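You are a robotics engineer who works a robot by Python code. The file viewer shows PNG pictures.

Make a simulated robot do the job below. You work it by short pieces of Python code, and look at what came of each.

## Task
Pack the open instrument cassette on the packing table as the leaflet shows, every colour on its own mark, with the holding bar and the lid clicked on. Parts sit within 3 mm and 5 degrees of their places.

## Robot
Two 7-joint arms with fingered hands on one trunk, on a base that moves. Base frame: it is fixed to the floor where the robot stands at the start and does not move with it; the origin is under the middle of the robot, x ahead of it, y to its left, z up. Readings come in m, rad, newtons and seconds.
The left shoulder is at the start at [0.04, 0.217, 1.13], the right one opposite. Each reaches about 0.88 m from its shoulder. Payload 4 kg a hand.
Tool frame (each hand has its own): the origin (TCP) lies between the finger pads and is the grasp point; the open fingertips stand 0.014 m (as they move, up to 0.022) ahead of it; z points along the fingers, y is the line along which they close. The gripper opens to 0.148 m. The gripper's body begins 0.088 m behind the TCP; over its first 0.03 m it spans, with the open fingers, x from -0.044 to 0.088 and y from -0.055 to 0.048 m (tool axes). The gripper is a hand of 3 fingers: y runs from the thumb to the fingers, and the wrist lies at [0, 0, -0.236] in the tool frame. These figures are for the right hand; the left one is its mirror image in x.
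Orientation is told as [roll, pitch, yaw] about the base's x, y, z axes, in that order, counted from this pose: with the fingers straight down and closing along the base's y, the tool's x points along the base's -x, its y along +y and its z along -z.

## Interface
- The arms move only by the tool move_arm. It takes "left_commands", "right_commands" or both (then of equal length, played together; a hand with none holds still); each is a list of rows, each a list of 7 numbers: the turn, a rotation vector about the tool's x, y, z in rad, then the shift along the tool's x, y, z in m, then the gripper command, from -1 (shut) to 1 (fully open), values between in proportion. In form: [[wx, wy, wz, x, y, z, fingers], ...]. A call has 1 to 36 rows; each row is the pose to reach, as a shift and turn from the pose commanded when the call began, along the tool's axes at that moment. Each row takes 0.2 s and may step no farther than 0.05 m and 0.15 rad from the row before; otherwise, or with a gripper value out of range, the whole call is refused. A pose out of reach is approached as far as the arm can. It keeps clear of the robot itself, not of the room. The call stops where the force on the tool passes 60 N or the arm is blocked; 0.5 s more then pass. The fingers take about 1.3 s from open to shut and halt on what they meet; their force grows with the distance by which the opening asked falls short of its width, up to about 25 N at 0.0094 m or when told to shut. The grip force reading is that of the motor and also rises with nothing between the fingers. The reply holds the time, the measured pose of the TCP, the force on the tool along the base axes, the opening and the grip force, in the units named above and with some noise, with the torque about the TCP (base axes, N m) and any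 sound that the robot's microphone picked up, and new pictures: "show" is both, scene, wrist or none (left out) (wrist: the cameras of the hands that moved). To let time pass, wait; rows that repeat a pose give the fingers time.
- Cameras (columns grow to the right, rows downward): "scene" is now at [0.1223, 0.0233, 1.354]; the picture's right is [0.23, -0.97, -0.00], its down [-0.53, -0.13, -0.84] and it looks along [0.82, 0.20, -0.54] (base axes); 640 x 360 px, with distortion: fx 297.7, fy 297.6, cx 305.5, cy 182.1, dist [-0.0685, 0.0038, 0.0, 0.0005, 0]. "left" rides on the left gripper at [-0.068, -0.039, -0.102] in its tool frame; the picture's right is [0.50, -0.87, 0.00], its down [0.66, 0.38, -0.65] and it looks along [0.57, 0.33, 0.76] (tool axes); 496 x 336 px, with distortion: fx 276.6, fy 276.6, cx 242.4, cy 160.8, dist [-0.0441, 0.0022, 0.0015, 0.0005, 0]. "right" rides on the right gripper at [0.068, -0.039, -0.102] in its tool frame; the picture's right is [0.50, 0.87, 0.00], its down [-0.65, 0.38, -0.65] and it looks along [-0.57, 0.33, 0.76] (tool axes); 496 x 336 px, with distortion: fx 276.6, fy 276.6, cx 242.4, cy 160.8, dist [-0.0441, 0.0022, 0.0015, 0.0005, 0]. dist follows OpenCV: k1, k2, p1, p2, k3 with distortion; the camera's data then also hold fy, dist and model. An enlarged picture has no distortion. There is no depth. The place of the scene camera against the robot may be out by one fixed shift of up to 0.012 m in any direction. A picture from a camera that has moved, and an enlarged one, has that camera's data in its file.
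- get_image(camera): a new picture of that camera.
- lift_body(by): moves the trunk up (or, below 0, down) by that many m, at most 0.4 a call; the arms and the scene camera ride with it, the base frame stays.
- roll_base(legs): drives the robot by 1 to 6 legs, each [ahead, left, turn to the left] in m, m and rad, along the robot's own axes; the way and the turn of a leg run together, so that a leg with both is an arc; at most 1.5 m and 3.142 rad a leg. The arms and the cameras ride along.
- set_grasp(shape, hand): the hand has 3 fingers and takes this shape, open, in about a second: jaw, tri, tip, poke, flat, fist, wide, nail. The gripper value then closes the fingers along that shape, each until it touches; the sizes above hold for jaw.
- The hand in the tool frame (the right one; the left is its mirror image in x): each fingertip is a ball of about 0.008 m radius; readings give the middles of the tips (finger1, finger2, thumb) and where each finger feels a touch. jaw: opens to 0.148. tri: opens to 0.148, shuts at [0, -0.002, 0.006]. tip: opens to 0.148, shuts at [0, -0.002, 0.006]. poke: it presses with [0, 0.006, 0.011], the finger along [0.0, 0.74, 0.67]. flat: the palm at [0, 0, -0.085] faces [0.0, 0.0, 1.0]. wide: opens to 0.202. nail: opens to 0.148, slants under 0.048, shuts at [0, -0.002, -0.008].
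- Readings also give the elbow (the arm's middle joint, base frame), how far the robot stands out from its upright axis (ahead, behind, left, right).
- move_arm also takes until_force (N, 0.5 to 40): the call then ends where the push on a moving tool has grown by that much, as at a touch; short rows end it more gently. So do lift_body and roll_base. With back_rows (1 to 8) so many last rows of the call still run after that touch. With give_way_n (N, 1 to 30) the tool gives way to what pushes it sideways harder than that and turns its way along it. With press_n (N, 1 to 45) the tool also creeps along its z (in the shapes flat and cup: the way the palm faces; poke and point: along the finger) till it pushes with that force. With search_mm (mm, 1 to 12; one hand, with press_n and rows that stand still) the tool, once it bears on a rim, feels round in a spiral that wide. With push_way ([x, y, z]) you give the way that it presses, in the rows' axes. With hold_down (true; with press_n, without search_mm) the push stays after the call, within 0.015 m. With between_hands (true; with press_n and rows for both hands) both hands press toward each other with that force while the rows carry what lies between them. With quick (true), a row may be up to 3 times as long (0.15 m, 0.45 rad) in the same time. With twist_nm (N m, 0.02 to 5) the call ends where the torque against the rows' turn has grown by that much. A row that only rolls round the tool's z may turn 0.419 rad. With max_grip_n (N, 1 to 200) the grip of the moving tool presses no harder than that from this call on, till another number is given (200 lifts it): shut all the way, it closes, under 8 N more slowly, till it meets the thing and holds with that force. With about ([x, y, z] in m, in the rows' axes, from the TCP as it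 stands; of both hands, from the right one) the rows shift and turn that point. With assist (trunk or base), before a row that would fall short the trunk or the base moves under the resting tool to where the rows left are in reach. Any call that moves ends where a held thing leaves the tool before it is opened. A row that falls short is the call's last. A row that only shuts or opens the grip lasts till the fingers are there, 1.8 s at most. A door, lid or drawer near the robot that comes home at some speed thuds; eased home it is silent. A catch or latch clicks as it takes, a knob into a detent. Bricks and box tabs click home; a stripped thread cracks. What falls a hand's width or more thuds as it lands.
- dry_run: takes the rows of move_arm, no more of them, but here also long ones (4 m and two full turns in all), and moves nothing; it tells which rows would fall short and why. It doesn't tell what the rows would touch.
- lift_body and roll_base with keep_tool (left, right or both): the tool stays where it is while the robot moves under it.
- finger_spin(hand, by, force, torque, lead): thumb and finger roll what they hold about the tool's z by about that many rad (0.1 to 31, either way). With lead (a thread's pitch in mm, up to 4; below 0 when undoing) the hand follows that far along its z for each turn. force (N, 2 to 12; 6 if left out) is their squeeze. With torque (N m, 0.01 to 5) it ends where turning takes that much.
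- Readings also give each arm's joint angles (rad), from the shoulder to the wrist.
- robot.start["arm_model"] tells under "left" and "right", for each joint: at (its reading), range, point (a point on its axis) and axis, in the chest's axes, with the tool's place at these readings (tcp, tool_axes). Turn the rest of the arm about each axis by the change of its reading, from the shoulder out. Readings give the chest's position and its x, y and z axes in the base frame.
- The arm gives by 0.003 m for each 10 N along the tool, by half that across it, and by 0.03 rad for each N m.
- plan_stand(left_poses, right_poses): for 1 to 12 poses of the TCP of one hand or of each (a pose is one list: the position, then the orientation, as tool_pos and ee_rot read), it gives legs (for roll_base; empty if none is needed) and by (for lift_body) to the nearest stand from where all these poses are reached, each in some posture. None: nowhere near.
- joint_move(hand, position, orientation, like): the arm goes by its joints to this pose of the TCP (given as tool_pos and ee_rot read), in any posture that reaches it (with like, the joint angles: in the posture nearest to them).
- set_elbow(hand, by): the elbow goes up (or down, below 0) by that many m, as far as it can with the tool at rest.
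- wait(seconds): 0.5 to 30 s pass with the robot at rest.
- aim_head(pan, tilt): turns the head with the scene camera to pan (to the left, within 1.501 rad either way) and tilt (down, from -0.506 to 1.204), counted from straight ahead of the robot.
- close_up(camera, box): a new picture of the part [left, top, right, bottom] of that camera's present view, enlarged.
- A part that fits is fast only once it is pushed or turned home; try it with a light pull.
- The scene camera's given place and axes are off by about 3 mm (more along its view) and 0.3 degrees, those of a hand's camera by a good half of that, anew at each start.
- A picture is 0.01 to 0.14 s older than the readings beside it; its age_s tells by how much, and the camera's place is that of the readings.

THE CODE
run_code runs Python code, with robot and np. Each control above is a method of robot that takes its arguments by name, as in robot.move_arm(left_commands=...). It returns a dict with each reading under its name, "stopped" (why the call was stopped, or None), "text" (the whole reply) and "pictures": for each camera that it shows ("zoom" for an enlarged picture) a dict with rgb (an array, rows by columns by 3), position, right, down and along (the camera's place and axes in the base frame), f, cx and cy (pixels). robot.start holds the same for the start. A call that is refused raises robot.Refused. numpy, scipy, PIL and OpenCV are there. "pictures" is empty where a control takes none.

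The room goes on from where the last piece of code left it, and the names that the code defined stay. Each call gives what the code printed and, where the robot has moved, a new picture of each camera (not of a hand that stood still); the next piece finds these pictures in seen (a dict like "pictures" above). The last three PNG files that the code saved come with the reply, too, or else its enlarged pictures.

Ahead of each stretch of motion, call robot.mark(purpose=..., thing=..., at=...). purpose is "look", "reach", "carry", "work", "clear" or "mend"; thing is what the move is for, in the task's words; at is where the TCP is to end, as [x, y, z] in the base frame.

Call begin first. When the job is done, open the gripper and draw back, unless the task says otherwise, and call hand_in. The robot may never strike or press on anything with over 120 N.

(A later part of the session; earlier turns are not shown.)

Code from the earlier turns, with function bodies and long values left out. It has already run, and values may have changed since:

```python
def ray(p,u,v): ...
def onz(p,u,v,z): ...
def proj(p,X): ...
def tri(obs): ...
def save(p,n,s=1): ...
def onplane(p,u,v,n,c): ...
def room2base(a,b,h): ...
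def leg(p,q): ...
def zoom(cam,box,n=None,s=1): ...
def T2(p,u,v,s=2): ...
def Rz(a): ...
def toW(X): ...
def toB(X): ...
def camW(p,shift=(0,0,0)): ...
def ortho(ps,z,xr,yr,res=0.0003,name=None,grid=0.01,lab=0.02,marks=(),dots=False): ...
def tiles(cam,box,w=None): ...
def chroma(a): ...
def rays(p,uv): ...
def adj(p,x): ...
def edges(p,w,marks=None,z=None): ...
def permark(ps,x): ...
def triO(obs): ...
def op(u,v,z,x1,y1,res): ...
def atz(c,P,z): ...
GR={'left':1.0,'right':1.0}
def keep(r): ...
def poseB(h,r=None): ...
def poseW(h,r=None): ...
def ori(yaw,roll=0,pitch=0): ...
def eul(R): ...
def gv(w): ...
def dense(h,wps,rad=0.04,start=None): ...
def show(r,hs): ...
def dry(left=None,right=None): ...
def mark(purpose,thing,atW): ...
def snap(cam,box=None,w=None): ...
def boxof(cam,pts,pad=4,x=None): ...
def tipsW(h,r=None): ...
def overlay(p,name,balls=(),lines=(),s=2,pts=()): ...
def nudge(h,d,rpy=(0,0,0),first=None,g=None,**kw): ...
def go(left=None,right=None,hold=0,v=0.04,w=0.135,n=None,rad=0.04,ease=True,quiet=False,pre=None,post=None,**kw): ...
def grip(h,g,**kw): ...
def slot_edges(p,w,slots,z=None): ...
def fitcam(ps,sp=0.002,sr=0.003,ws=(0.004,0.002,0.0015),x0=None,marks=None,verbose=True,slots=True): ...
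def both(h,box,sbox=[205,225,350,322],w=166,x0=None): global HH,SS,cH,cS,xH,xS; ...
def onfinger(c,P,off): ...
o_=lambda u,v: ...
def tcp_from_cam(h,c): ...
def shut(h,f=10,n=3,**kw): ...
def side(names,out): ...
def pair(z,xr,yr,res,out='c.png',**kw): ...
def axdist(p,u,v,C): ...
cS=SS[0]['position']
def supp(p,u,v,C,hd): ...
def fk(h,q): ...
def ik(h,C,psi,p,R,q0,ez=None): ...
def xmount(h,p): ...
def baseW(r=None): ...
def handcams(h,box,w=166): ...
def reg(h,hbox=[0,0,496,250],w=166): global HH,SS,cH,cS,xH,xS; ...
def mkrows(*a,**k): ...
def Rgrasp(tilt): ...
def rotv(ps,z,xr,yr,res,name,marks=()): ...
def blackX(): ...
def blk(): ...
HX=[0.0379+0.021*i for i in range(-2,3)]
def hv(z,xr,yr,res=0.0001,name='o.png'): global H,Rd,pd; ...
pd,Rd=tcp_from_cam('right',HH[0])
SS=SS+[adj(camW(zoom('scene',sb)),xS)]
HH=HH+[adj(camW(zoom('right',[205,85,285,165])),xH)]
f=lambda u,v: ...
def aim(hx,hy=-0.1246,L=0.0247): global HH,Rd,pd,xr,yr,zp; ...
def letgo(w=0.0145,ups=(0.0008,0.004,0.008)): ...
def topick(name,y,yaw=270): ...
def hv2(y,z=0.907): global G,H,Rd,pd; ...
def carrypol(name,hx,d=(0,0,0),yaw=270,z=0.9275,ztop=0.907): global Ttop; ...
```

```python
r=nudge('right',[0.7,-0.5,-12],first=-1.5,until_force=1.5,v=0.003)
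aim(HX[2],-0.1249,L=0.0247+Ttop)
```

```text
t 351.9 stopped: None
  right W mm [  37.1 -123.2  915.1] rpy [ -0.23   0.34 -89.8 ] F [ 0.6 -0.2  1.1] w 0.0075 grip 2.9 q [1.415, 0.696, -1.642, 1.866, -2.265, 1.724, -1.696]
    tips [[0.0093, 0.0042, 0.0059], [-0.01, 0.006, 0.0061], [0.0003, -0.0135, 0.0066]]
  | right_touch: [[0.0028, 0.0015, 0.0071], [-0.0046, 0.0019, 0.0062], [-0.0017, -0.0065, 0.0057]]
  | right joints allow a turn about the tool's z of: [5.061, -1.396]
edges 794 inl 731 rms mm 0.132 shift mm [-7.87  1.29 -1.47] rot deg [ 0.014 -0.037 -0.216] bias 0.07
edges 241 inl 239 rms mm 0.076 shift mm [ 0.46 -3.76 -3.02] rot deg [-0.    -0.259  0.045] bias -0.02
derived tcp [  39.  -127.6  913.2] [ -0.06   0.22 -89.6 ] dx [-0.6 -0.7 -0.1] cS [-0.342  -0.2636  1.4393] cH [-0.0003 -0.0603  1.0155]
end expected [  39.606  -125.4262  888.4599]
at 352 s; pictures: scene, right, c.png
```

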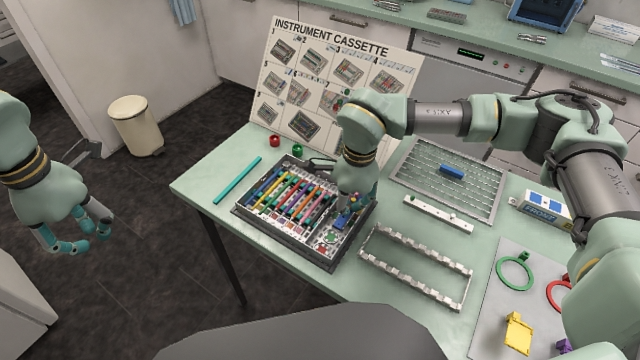

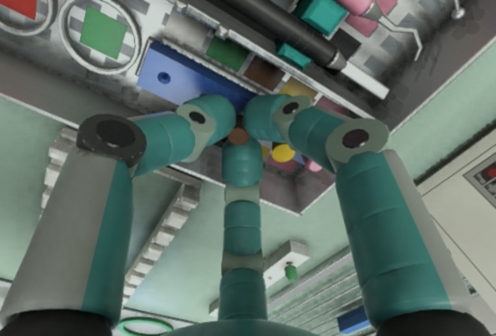

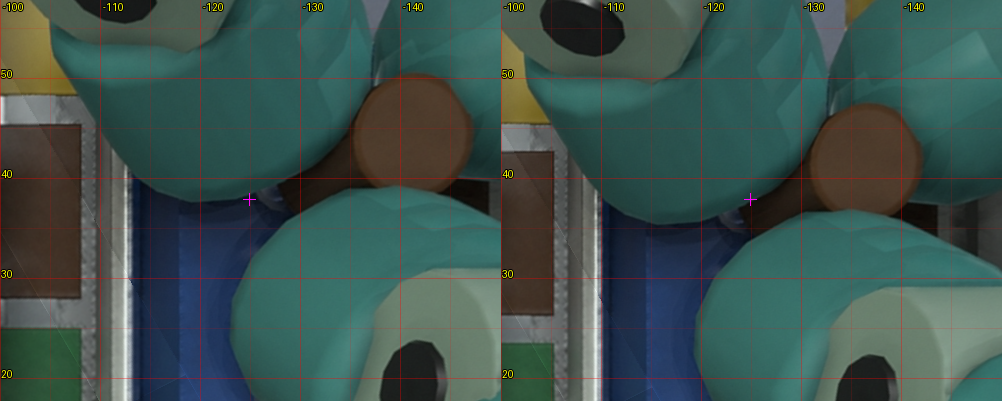

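```python
mark('clear','brown polisher',[0.0371,-0.123,0.93])
r=letgo(0.0155,(0.0005,0.004,0.010))
aim(HX[2],-0.1249,L=pd[2]+0.010-0.909)
topick('green polisher',-0.2332)
```

```text
t 353.6 stopped: None
  right W mm [  36.8 -125.5  923.8] rpy [ -0.34   0.34 -89.8 ] F [-0.2 -0.7 -0.3] w 0.015 grip 0.0 q [1.433, 0.703, -1.639, 1.878, -2.255, 1.74, -1.7]
    tips [[0.014, 0.008, 0.0061], [-0.0135, 0.0081, 0.0059], [0.0005, -0.0158, 0.0067]]
  | right joints allow a turn about the tool's z of: [5.061, -1.396]
edges 815 inl 759 rms mm 0.132 shift mm [-7.91  1.27 -1.48] rot deg [ 0.018 -0.039 -0.216] bias 0.07
edges 265 inl 259 rms mm 0.081 shift mm [ 0.85 -3.42 -2.77] rot deg [-0.026 -0.278  0.08 ] bias -0.04
derived tcp [  38.8 -129.3  922.4] [ -0.12   0.2  -89.59] dx [-0.2 -0.3  0.2] cS [-0.3422 -0.2636  1.4393] cH [-0.0005 -0.0619  1.0247]
end expected [  39.3646 -127.0843  897.7042]
t 356.2 stopped: None
  right W mm [ 150.1 -230.7  925.7] rpy [  0.23  -0.46 -89.97] F [-0.1 -0.1 -0.4] w 0.0179 grip 0.0 q [1.478, 1.009, -1.693, 1.794, -2.175, 1.67, -2.053]
    tips [[0.0148, 0.008, 0.006], [-0.0148, 0.009, 0.0056], [0.0003, -0.0177, 0.0053]]
  | right joints allow a turn about the tool's z of: [5.585, -1.047]
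grip centre [ 151.4021 -231.3839  924.4383] [  0.4392  -0.5352 -90.0445] cam [ 112.9731 -164.8068 1025.5291]
at 356 s; pictures: scene, right, c.png, o.png
```

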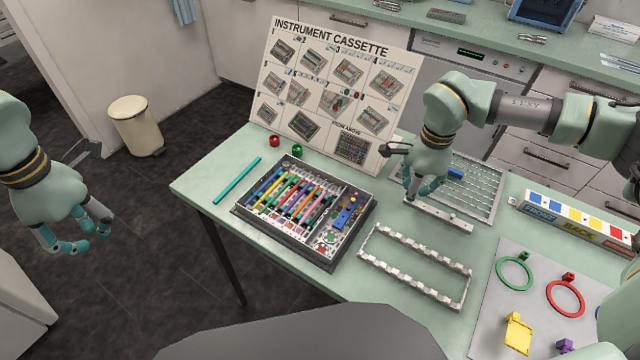

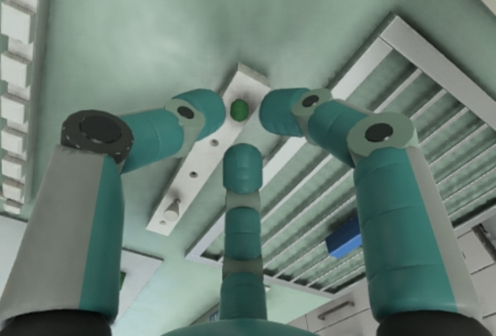

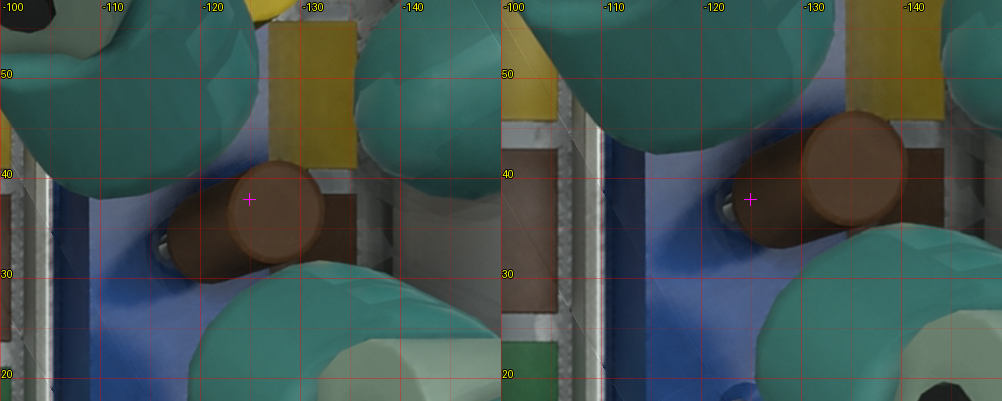

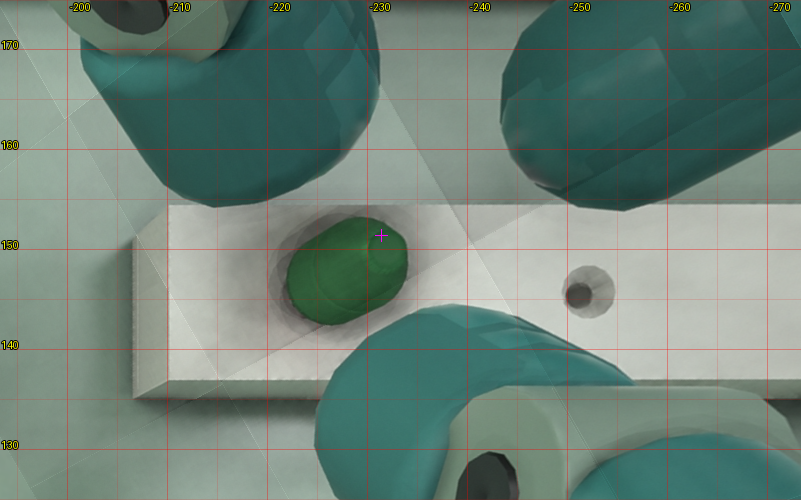

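```python
r=nudge('right',[-0.8,-1.0,-17.8],first=-5,until_force=2,v=0.004)
hv2(-0.2332)
```

```text
t 358.0 stopped: None
  right W mm [ 148.7 -230.6  909.5] rpy [  0.23  -0.46 -89.97] F [-0.1  0.4 -0.2] w 0.0179 grip 0.1 q [1.442, 1.002, -1.695, 1.782, -2.185, 1.632, -2.037]
    tips [[0.0148, 0.008, 0.006], [-0.0148, 0.009, 0.0056], [0.0003, -0.0177, 0.0053]]
  | right joints allow a turn about the tool's z of: [5.411, -1.047]
grip centre [ 149.8663 -230.9845  907.7981] [  0.3753  -0.5385 -89.9939] cam [ 111.4919 -164.4353 1008.928 ]
at 358 s; pictures: scene, right, o.png
```

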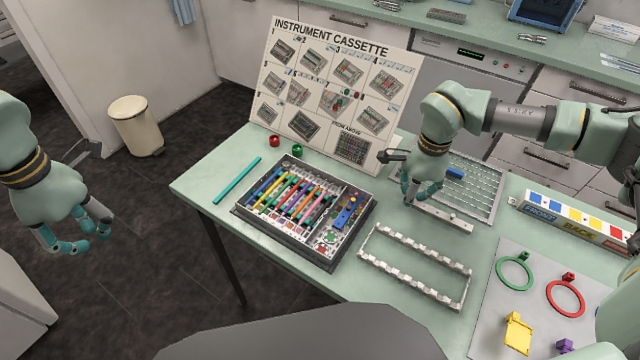

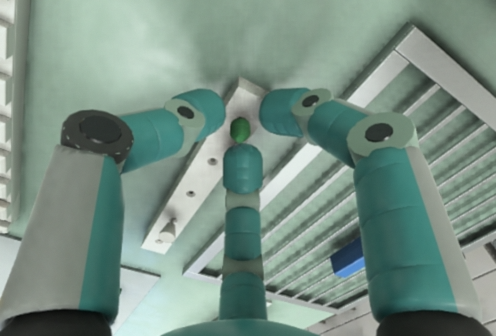

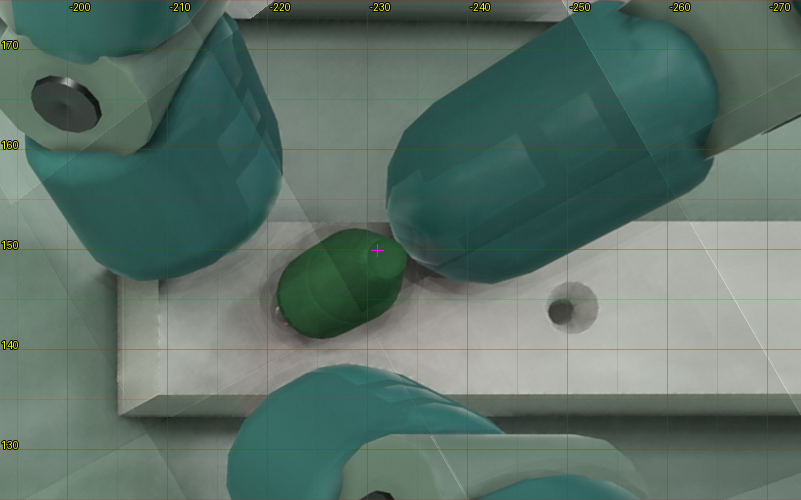

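```python
carrypol('green polisher',HX[1],d=(-0.4,-1.0,-1.7),z=0.9255)
```

```text
t 360.1 stopped: None
  right W mm [ 147.9 -232.   905.3] rpy [  0.23  -0.57 -89.97] F [-0.1 -0.7 -0.1] w 0.0058 grip 2.7 q [1.435, 1.005, -1.695, 1.785, -2.187, 1.627, -2.032]
    tips [[0.0108, 0.0059, 0.0059], [-0.0081, 0.0057, 0.0059], [0.0004, -0.0119, 0.0058]]
  | left_mean force: [-0.16, 0.26, 0.06]
  | right_mean force: [-0.05, 0.57, 0.44]
  | right_touch: [[0.0054, 0.0015, 0.0054], [-0.004, 0.0023, 0.008], [0.0009, -0.0045, 0.0064]]
  | right joints allow a turn about the tool's z of: [5.411, -1.047]
grip centre [ 150.6918 -232.2941  905.6865] [  0.4377  -0.5757 -89.9912] cam [ 112.2034 -165.6814 1006.7312]
TCP above head top -1.2794710844481472
t 364.5 stopped: None
  right W mm [  16.9 -126.8  926.5] rpy [  0.06   0.46 -90.09] F [-0.1  1.   0.5] w 0.0058 grip 3.2 q [1.445, 0.688, -1.655, 1.941, -2.265, 1.74, -1.611]
    tips [[0.0106, 0.0046, 0.0051], [-0.0081, 0.0057, 0.0059], [0.0007, -0.0105, 0.0065]]
  | right_touch: [[0.0054, 0.0027, 0.0064], [-0.0042, 0.0021, 0.0074], [0.001, -0.0052, 0.0059]]
  | right joints allow a turn about the tool's z of: [5.061, -1.571]
edges 735 inl 677 rms mm 0.133 shift mm [-8.01  1.23 -1.76] rot deg [ 0.032 -0.055 -0.215] bias 0.07
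edges 306 inl 297 rms mm 0.065 shift mm [ 1.7  -3.28 -1.67] rot deg [-0.038 -0.209  0.024] bias -0.03
derived tcp [  18.7 -130.   924.8] [  0.33   0.39 -90.03] dx [ 0.6 -0.2  1.3] cS [-0.3423 -0.2636  1.439 ] cH [-0.0208 -0.0627  1.027 ]
end expected [  19.4843 -127.7601  900.0889]
at 364 s; pictures: scene, right, o.png, c.png
```

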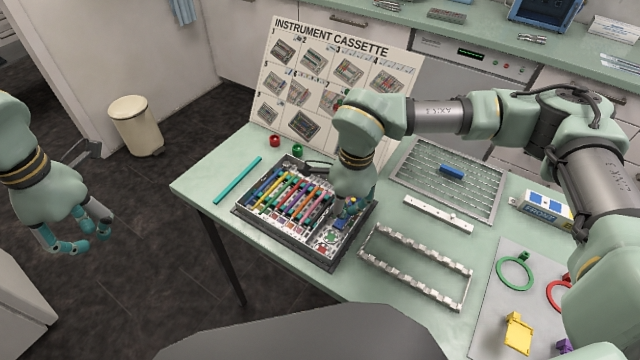

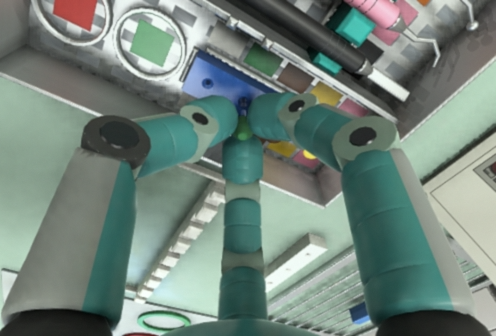

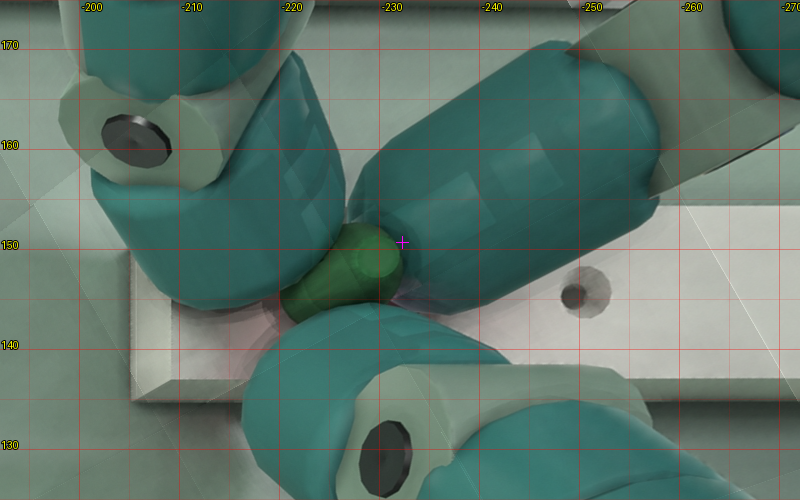

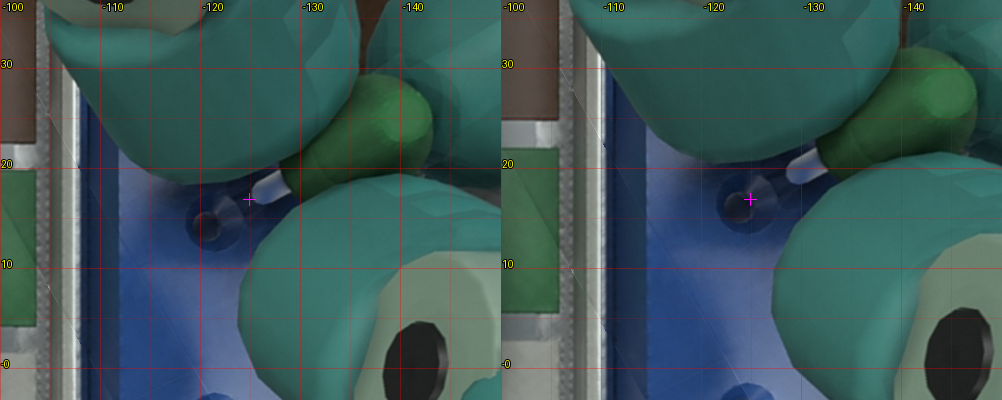

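```python
r=nudge('right',[-1.1,1.5,-12.8],first=-2.5,until_force=1.5,v=0.0025)
aim(HX[1],-0.1249,L=0.0247+Ttop)
```

```text
t 366.4 stopped: stopped in row 7 (right hand): the force on the tool changed by as much as was asked; the commanded pose now lies on the row's line, as far along as the tool got
  right W mm [  16.2 -126.4  918.3] rpy [  0.06   0.17 -90.03] F [-0.2  1.1 -0.4] w 0.0066 grip 2.9 q [1.429, 0.686, -1.662, 1.934, -2.274, 1.726, -1.607]
    tips [[0.0106, 0.0054, 0.0062], [-0.0081, 0.0057, 0.0059], [0.0007, -0.0105, 0.0065]]
  | right_touch: [[0.0054, 0.0023, 0.0069], [-0.0029, 0.0018, 0.0075], [0.0009, -0.0046, 0.0057]]
  | right joints allow a turn about the tool's z of: [5.061, -1.571]
  | stopped in row 7 (right hand): the force on the tool changed by as much as was asked; the commanded pose now lies on the row's line, as far along as the tool got
edges 675 inl 625 rms mm 0.127 shift mm [-8.29  1.27 -1.99] rot deg [ 0.033 -0.082 -0.225] bias 0.08
edges 258 inl 255 rms mm 0.051 shift mm [-0.14 -4.81 -2.9 ] rot deg [-0.075 -0.287 -0.012] bias -0.01
derived tcp [  18.9 -130.1  917.1] [  0.26   0.41 -90.02] dx [-1.2 -1.7  0. ] cS [-0.3427 -0.2636  1.4388] cH [-0.0205 -0.0628  1.0194]
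end expected [  19.6709 -127.8213  892.3911]
at 372 s; pictures: scene, right, c.png
```

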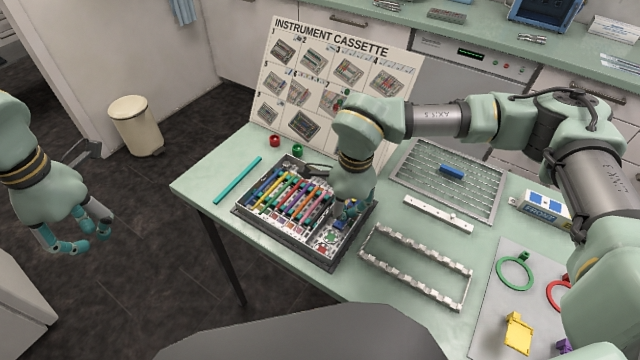

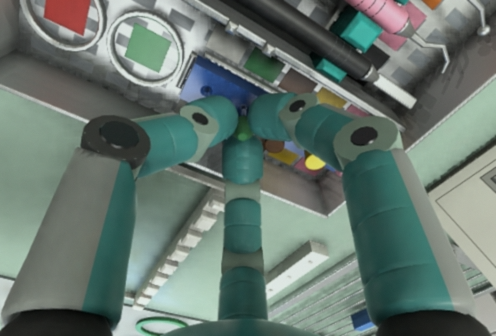

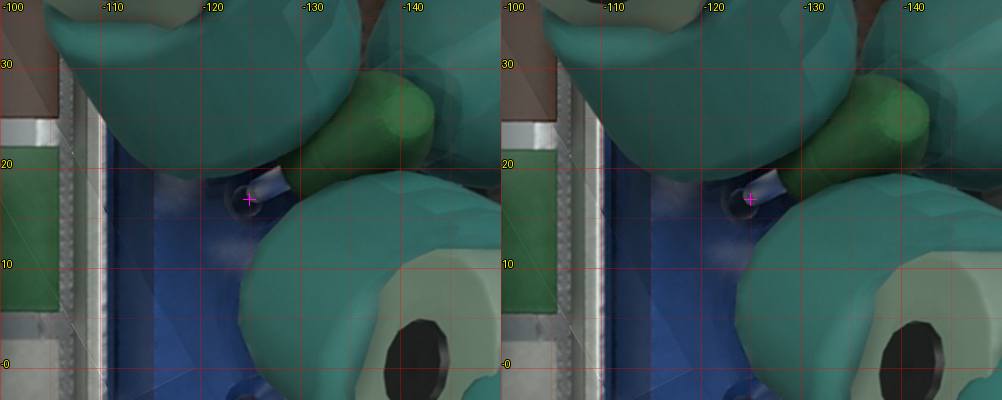

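```python
r=nudge('right',[-1.3,1.6,-6],first=-0.3,until_force=2.5,v=0.0015)
aim(HX[1],-0.1249,L=0.0247+Ttop)
```

```text
t 373.4 stopped: None
  right W mm [  15.4 -124.1  913. ] rpy [  0.17   0.17 -90.03] F [-0.8  0.6  0.4] w 0.0066 grip 3.0 q [1.419, 0.677, -1.665, 1.925, -2.281, 1.716, -1.604]
    tips [[0.0107, 0.0055, 0.0056], [-0.0081, 0.0057, 0.0059], [0.0007, -0.0105, 0.0065]]
  | right_touch: [[0.0048, 0.0022, 0.0058], [-0.0022, 0.0023, 0.0072], [0.0009, -0.0047, 0.0063]]
  | right joints allow a turn about the tool's z of: [5.061, -1.571]
edges 658 inl 610 rms mm 0.138 shift mm [-8.13  1.31 -1.78] rot deg [ 0.024 -0.065 -0.223] bias 0.08
edges 228 inl 227 rms mm 0.058 shift mm [-0.16 -3.27 -3.15] rot deg [-0.024 -0.246  0.002] bias -0.01
derived tcp [  18.2 -128.3  910.9] [  0.31   0.39 -90.02] dx [-1.3 -0.2 -0.2] cS [-0.3424 -0.2635  1.439 ] cH [-0.0214 -0.0609  1.0132]
end expected [  18.9117 -125.9729  886.1991]
at 389 s; pictures: scene, right, c.png
```

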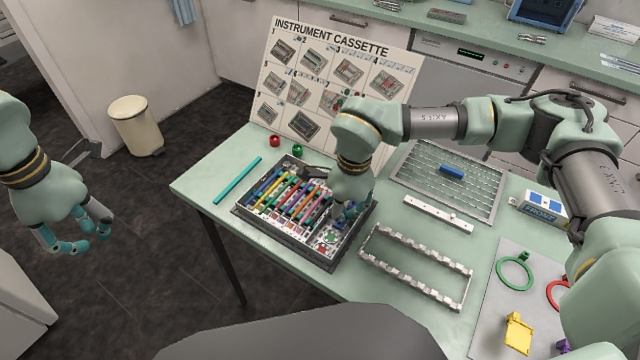

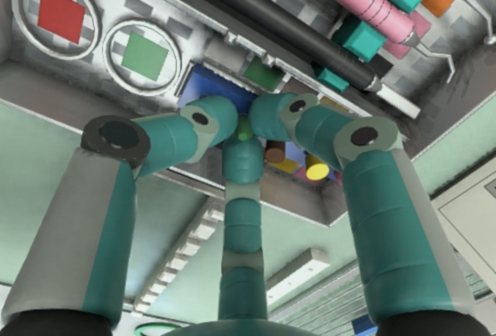

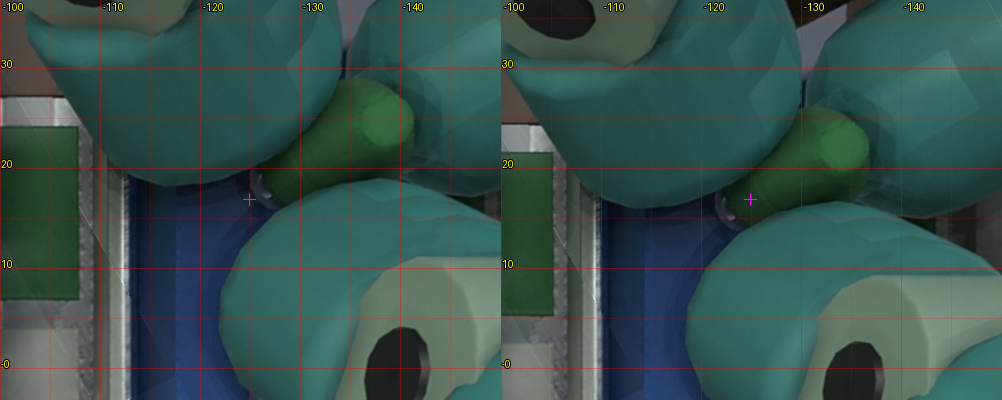

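```python
mark('clear','green polisher',[0.0154,-0.124,0.93])
r=letgo(0.0155,(0.0005,0.004,0.010))
topick('white polisher',-0.3292)
```

```text
t 391.0 stopped: None
  right W mm [  14.8 -122.1  923.6] rpy [  0.06   0.34 -90.14] F [-0.8 -0.1 -0.3] w 0.0151 grip 0.1 q [1.44, 0.677, -1.66, 1.934, -2.269, 1.733, -1.606]
    tips [[0.0138, 0.0077, 0.006], [-0.0127, 0.0083, 0.0059], [-0.0004, -0.0156, 0.006]]
  | right joints allow a turn about the tool's z of: [5.061, -1.571]
t 394.3 stopped: None
  right W mm [ 150.6 -327.2  922.9] rpy [ -0.23  -0.29 -90.14] F [-0.3  0.6 -0.5] w 0.0182 grip 0.1 q [1.48, 1.271, -1.731, 1.951, -2.173, 1.614, -2.129]
    tips [[0.0148, 0.009, 0.0066], [-0.0157, 0.0084, 0.0056], [-0.0006, -0.0182, 0.0048]]
  | right joints allow a turn about the tool's z of: [5.585, -0.873]
grip centre [ 152.3562 -328.8007  919.65  ] [  0.1668  -0.2038 -90.0243] cam [ 114.3874 -262.8225 1021.3058]
at 394 s; pictures: scene, right, o.png
```

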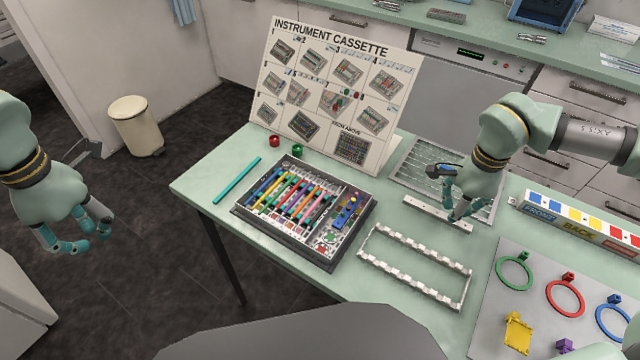

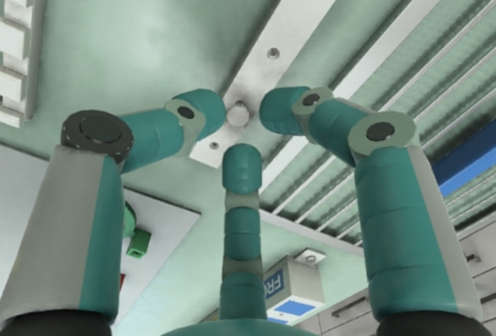

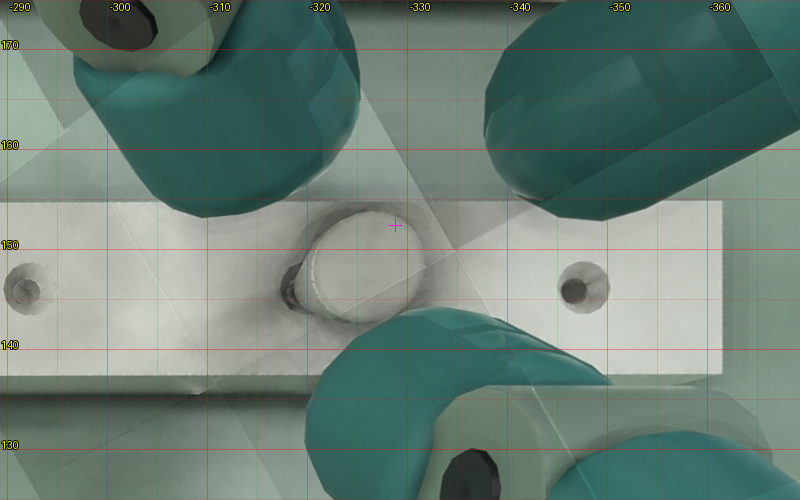

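```python
r=nudge('right',[-2.0,0.2,-11],first=-1.5,until_force=2,v=0.003)
hv2(-0.3292)
```

```text
t 396.0 stopped: None
  right W mm [ 148.6 -329.4  913.3] rpy [ -0.23  -0.29 -90.14] F [-0.1 -0.6 -0.3] w 0.0182 grip 0.0 q [1.456, 1.272, -1.735, 1.955, -2.18, 1.588, -2.112]
    tips [[0.0148, 0.009, 0.0066], [-0.0157, 0.0084, 0.0056], [-0.0006, -0.0182, 0.0048]]
  | right joints allow a turn about the tool's z of: [5.585, -0.873]
grip centre [ 150.1517 -330.1804  912.1165] [  0.2473  -0.2133 -89.9897] cam [ 112.     -264.2086 1013.7079]
at 396 s; pictures: scene, right, o.png
```

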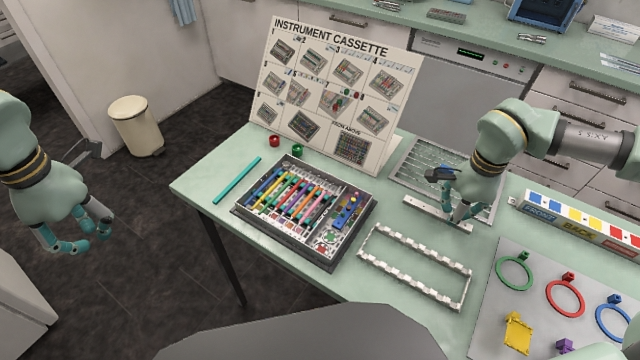

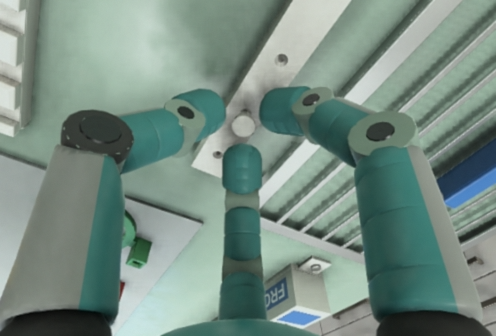

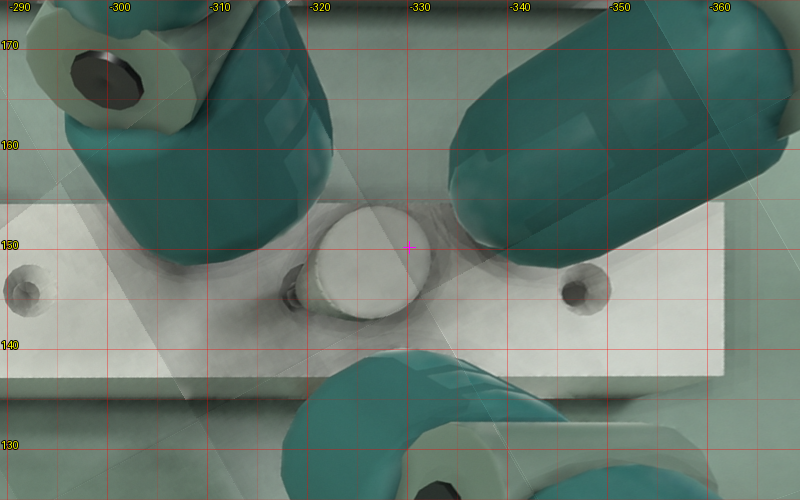

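```python
carrypol('white polisher',HX[0],d=(0.5,0.9,-3.3),z=0.9275)
```

```text
t 398.1 stopped: None
  right W mm [ 148.4 -328.4  909.3] rpy [ -0.23  -0.29 -90.14] F [-0.4  0.2 -0.4] w 0.0087 grip 3.2 q [1.447, 1.265, -1.737, 1.948, -2.18, 1.578, -2.108]
    tips [[0.01, 0.006, 0.0042], [-0.0089, 0.0051, 0.0057], [0.0001, -0.0098, 0.0054]]
  | left_mean force: [0.16, -0.02, -0.04]
  | right_mean force: [-0.17, 0.11, 0.08]
  | right_touch: [[0.0066, 0.0027, 0.0035], [-0.0039, 0.0019, 0.004], [0.0011, -0.0056, 0.0036]]
  | right joints allow a turn about the tool's z of: [5.585, -0.873]
grip centre [ 150.1475 -329.1177  907.6455] [  0.1544  -0.2071 -90.1556] cam [ 112.3521 -263.0469 1009.3058]
TCP above head top 0.6577212184553094
t 403.1 stopped: None
  right W mm [  -3.4 -124.   925.6] rpy [  0.11   0.17 -89.74] F [ 0.6 -0.5  0.1] w 0.0087 grip 3.1 q [1.438, 0.658, -1.655, 1.983, -2.285, 1.759, -1.559]
    tips [[0.0111, 0.0061, 0.005], [-0.0089, 0.0051, 0.0057], [0.0001, -0.0098, 0.0054]]
  | right_touch: [[0.0067, 0.002, 0.0039], [-0.004, 0.0016, 0.0037], [0.0009, -0.0051, 0.0039]]
  | right joints allow a turn about the tool's z of: [5.061, -1.571]
edges 643 inl 586 rms mm 0.135 shift mm [-8.54  1.93 -1.74] rot deg [-0.019 -0.095 -0.248] bias 0.07
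edges 276 inl 270 rms mm 0.075 shift mm [-0.19 -3.35 -2.69] rot deg [-0.085 -0.192 -0.032] bias -0.03
derived tcp [  -1.4 -128.3  924.8] [  0.42   0.28 -89.53] dx [-1.3 -0.3  0.2] cS [-0.3429 -0.2629  1.4391] cH [-0.0417 -0.0611  1.0268]
end expected [  -0.6241 -126.0737  900.0567]
at 403 s; pictures: scene, right, o.png, c.png
```

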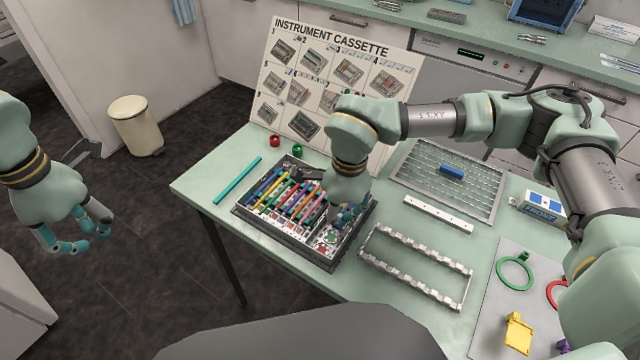

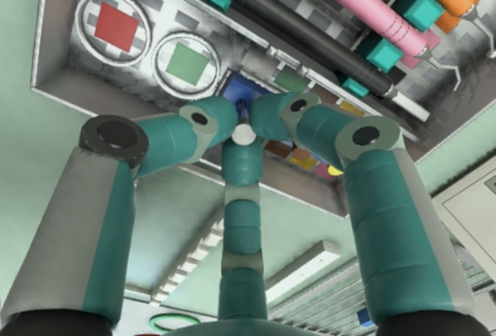

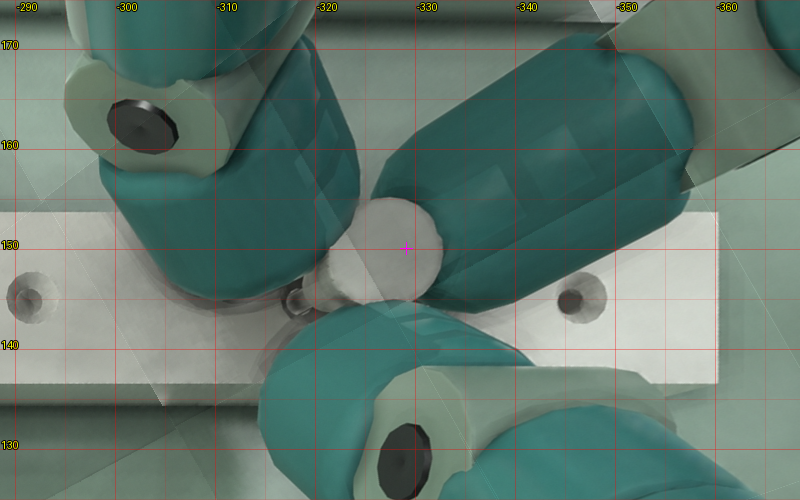

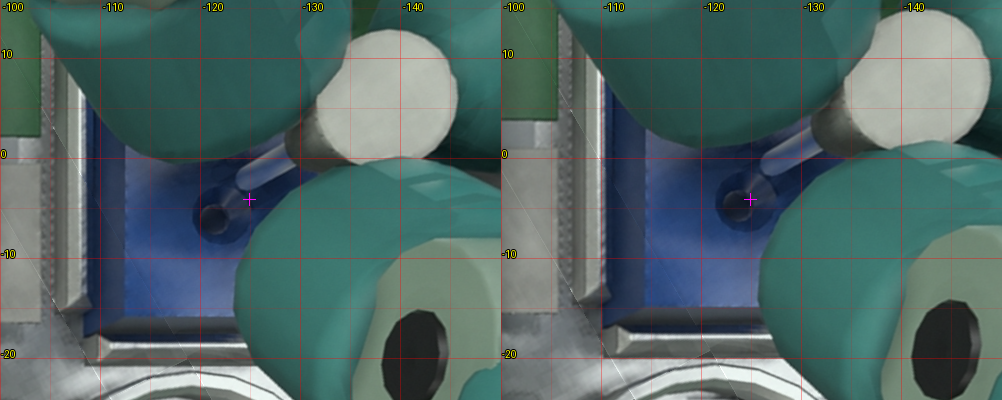

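```python
r=nudge('right',[-2.2,0.3,-12.5],first=-1.5,until_force=2,v=0.0025)
aim(HX[0],-0.1249,L=0.0247+Ttop)
```

```text
t 405.0 stopped: None
  right W mm [  -6.  -123.4  915.3] rpy [  0.06   0.11 -89.46] F [-0.4  0.2  0.3] w 0.0086 grip 3.6 q [1.417, 0.653, -1.662, 1.979, -2.302, 1.742, -1.545]
    tips [[0.0113, 0.0064, 0.0058], [-0.0089, 0.0051, 0.0057], [0.0001, -0.0098, 0.0054]]
  | right_touch: [[0.0054, 0.0026, 0.0039], [-0.0024, 0.002, 0.0043], [0.0015, -0.0045, 0.0042]]
  | right joints allow a turn about the tool's z of: [5.061, -1.571]
edges 586 inl 547 rms mm 0.139 shift mm [-8.02  1.43 -2.04] rot deg [ 0.021 -0.073 -0.213] bias 0.08
edges 215 inl 210 rms mm 0.084 shift mm [ 1.78 -4.32 -2.46] rot deg [ 0.001 -0.228 -0.002] bias -0.02
derived tcp [  -3.9 -128.4  913.6] [  0.4    0.14 -89.52] dx [ 0.6 -1.2  0.4] cS [-0.3424 -0.2634  1.4388] cH [-0.0442 -0.061   1.0155]
end expected [  -3.1239 -126.2207  888.9293]
at 405 s; pictures: scene, right, c.png
```

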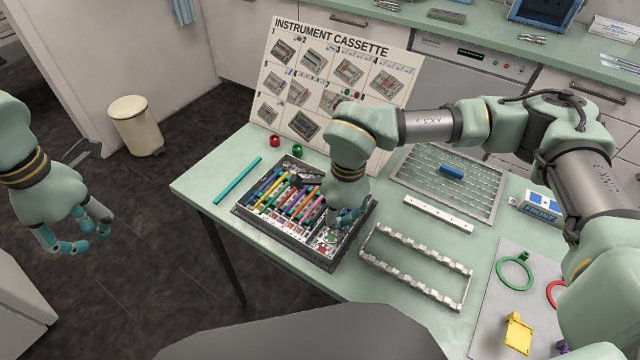

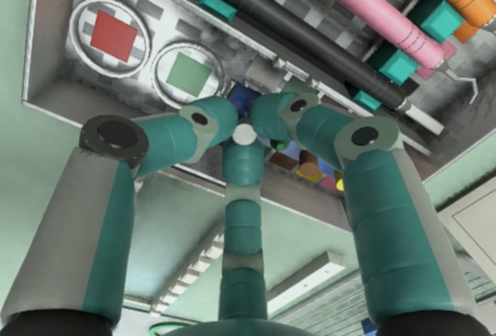

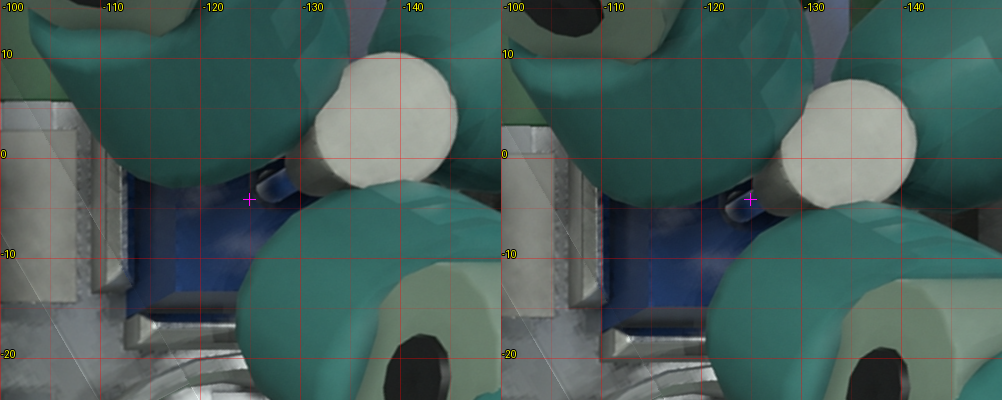

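```python
mark('clear','white polisher',[0.02,-0.21,0.985])
r=letgo(0.0165,(0.0005,0.004,0.010))
p0,R0=poseW('right')
r=go(right=[(np.r_[p0[:2],0.95],R0,None),(np.array([0.03,-0.215,0.985]),ori(240),gv(0.04))],v=0.03,rad=0.02)
reg('right',[0,0,496,250],w=124)
pair(0.910,(-0.03,0.105),(-0.155,-0.095),0.00013,marks=[(x,-0.1249) for x in HX],grid=0.005,lab=0.01)
```

```text
t 406.6 stopped: None
  right W mm [  -6.9 -124.9  925.4] rpy [  0.06   0.23 -89.46] F [-0.5 -0.1 -0.4] w 0.0173 grip 0.2 q [1.435, 0.654, -1.658, 1.991, -2.29, 1.756, -1.545]
    tips [[0.014, 0.0077, 0.006], [-0.0145, 0.0084, 0.0063], [0.0002, -0.0158, 0.0061]]
  | right joints allow a turn about the tool's z of: [5.061, -1.571]
t 409.2 stopped: None
  right W mm [  29.6 -213.8  983.5] rpy [   0.17   -0.23 -120.05] F [-0.1  1.  -0.1] w 0.0411 grip 0.0 q [1.503, 0.939, -1.559, 2.182, -2.239, 1.899, -1.189]
    tips [[0.0244, 0.0141, 0.0061], [-0.0242, 0.0135, 0.0064], [0.0, -0.0279, 0.0062]]
  | right joints allow a turn about the tool's z of: [4.712, -1.92]
edges 1035 inl 974 rms mm 0.128 shift mm [-8.22  1.44 -1.69] rot deg [ 0.001 -0.068 -0.221] bias 0.06
too few edges
too few edges
too few edges
derived tcp [  30.7 -218.2  981.3] [   0.38   -0.26 -119.93] dx [0. 0. 0.] cS [-0.3424 -0.2641  1.4391] cH [ 0.0304 -0.1391  1.0827]
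at 409 s; pictures: scene, right, c.png
```

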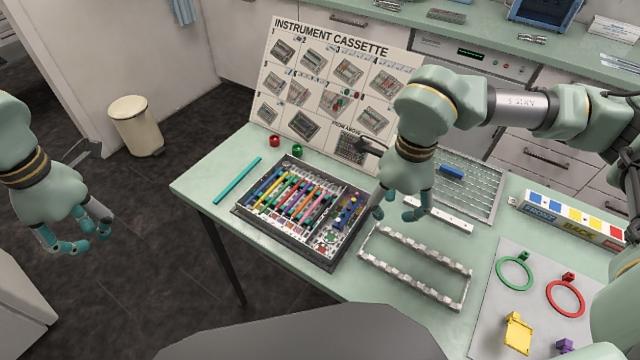

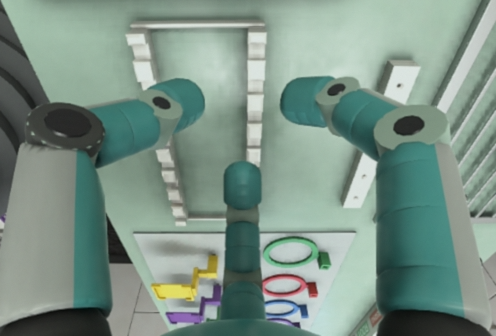

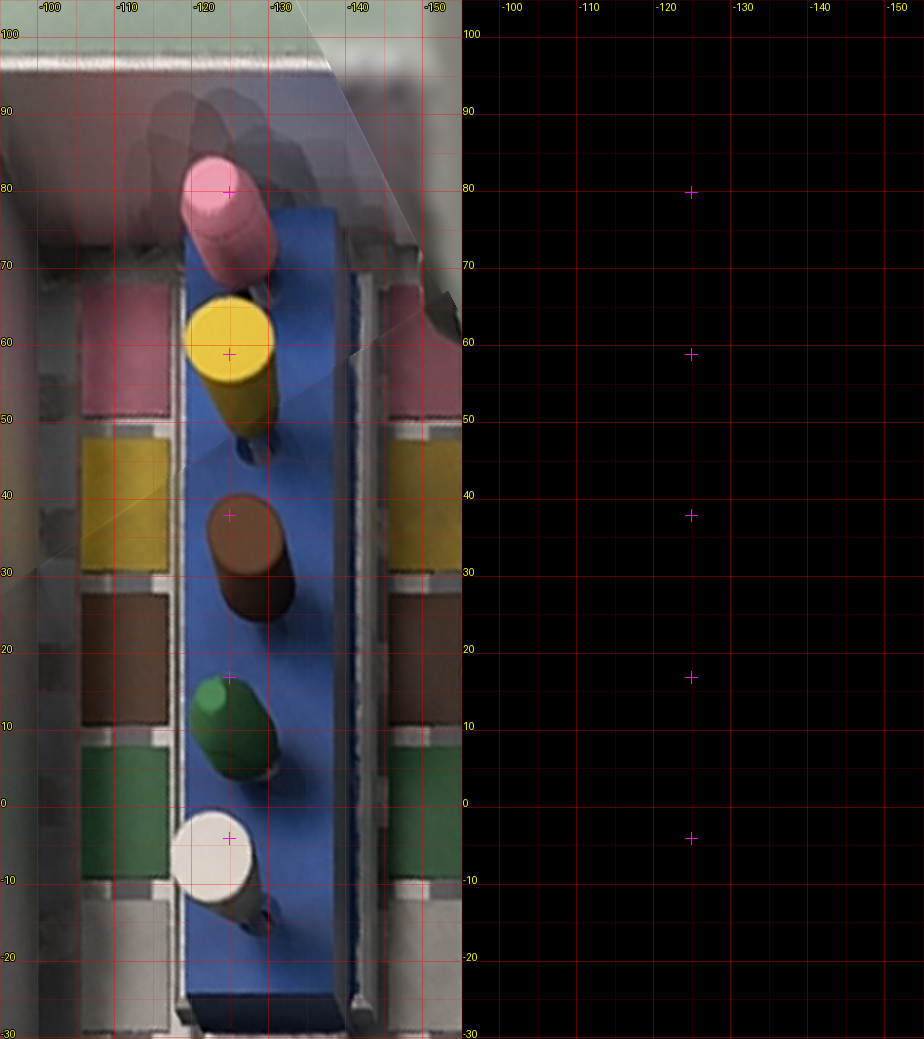

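```python
zoom('scene',[280,62,335,112],'z1.png',2)
zoom('scene',[315,78,368,122],'z2.png',2)
zoom('scene',[250,85,325,145],'z3.png',2)
```

```text
at 409 s; pictures: z1.png, z2.png, z3.png
```

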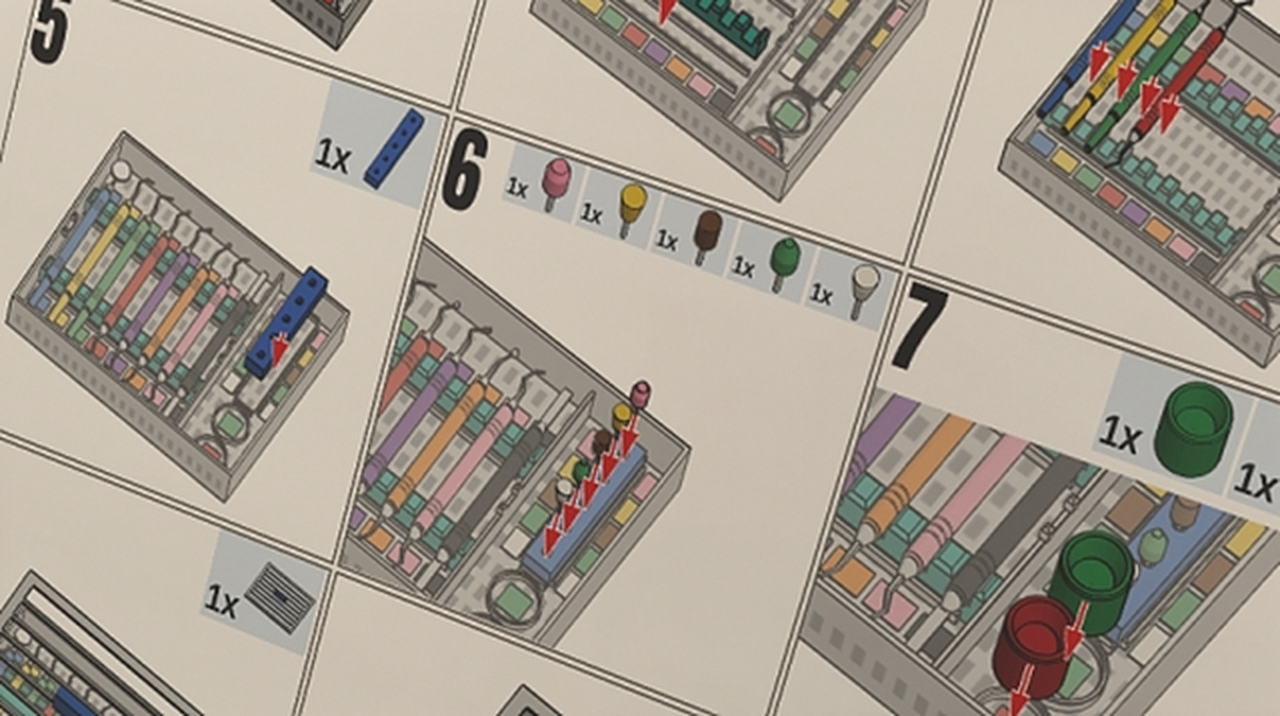

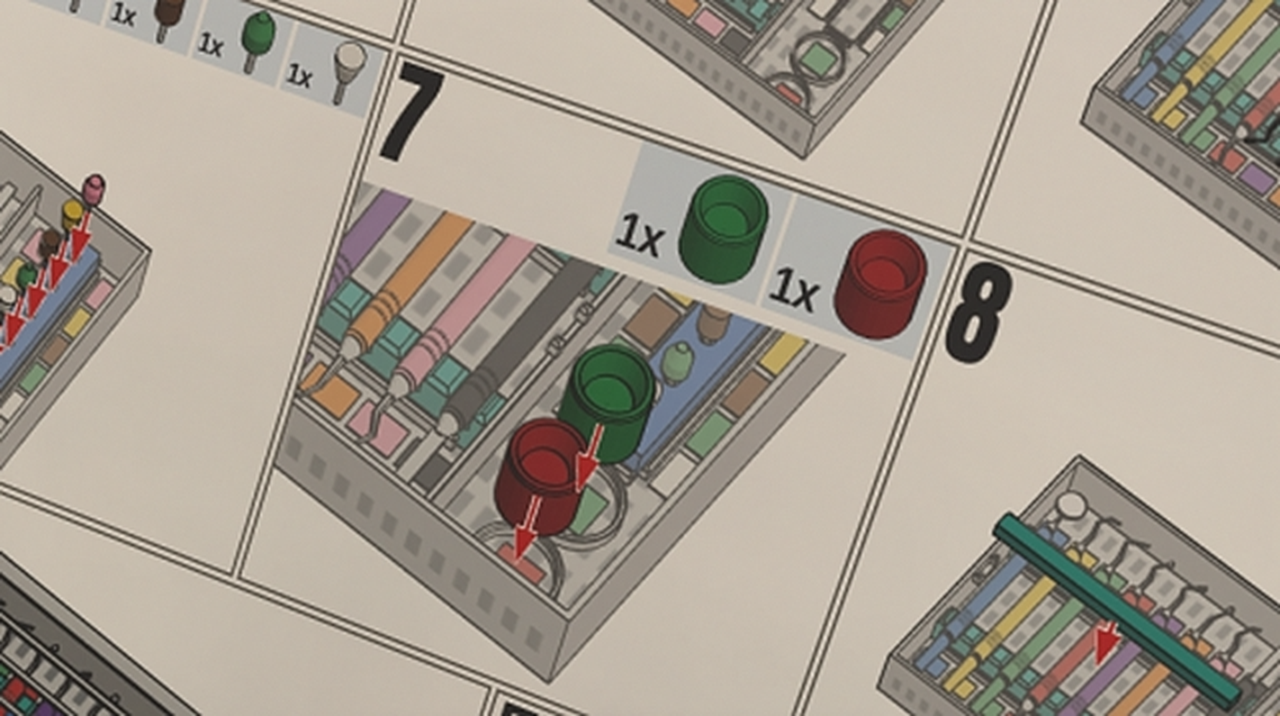

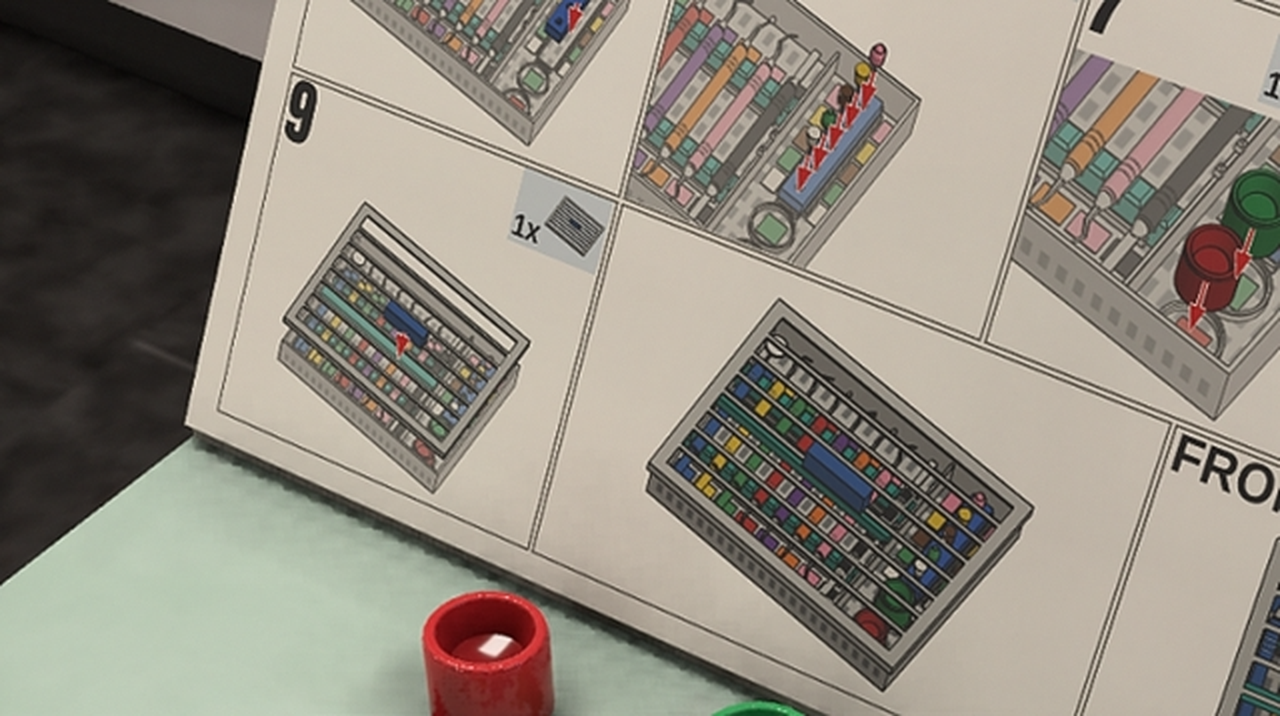

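```python
SM=list(SS);cSM=cS.copy()
mark('mend','white polisher',[0.0123,-0.121,0.926])
r=go(right=[(np.array([0.014,-0.128,0.955]),ori(268),gv(0.022)),(np.array([0.0123,-0.121,0.933]),ori(270),None)],v=0.02,rad=0.012,hold=1)
reg('right',[0,0,496,250],w=124)
ortho(SM,0.910,(-0.03,0.105),(-0.155,-0.095),0.00013,'t1.png',marks=[(x,-0.1247) for x in HX],grid=0.005,lab=0.01)
ortho(HH,0.910,(-0.03,0.105),(-0.155,-0.095),0.00013,'t2.png',marks=[(x,-0.1247) for x in HX],grid=0.005,lab=0.01);side(['t1.png','t2.png'],'c.png')
```

```text
t 411.4 stopped: None
  right W mm [  12.5 -122.7  933.6] rpy [  0.34  -0.06 -90.2 ] F [0.1 0.3 0.3] w 0.0227 grip 0.1 q [1.47, 0.667, -1.667, 1.939, -2.25, 1.751, -1.597]
    tips [[0.0164, 0.0089, 0.0067], [-0.0165, 0.0097, 0.0064], [-0.0002, -0.0185, 0.0058]]
  | right joints allow a turn about the tool's z of: [5.061, -1.571]
edges 768 inl 705 rms mm 0.125 shift mm [-8.11  1.37 -1.7 ] rot deg [ 0.013 -0.063 -0.227] bias 0.07
edges 234 inl 229 rms mm 0.068 shift mm [ 0.19 -4.67 -3.39] rot deg [ 0.001 -0.261 -0.079] bias -0.00
derived tcp [  14.3 -125.9  932.1] [  0.52  -0.05 -90.17] dx [-0.9 -1.6 -0.5] cS [-0.3424 -0.2634  1.4391] cH [-0.0254 -0.0577  1.0337]
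at 411 s; pictures: scene, right, c.png
```

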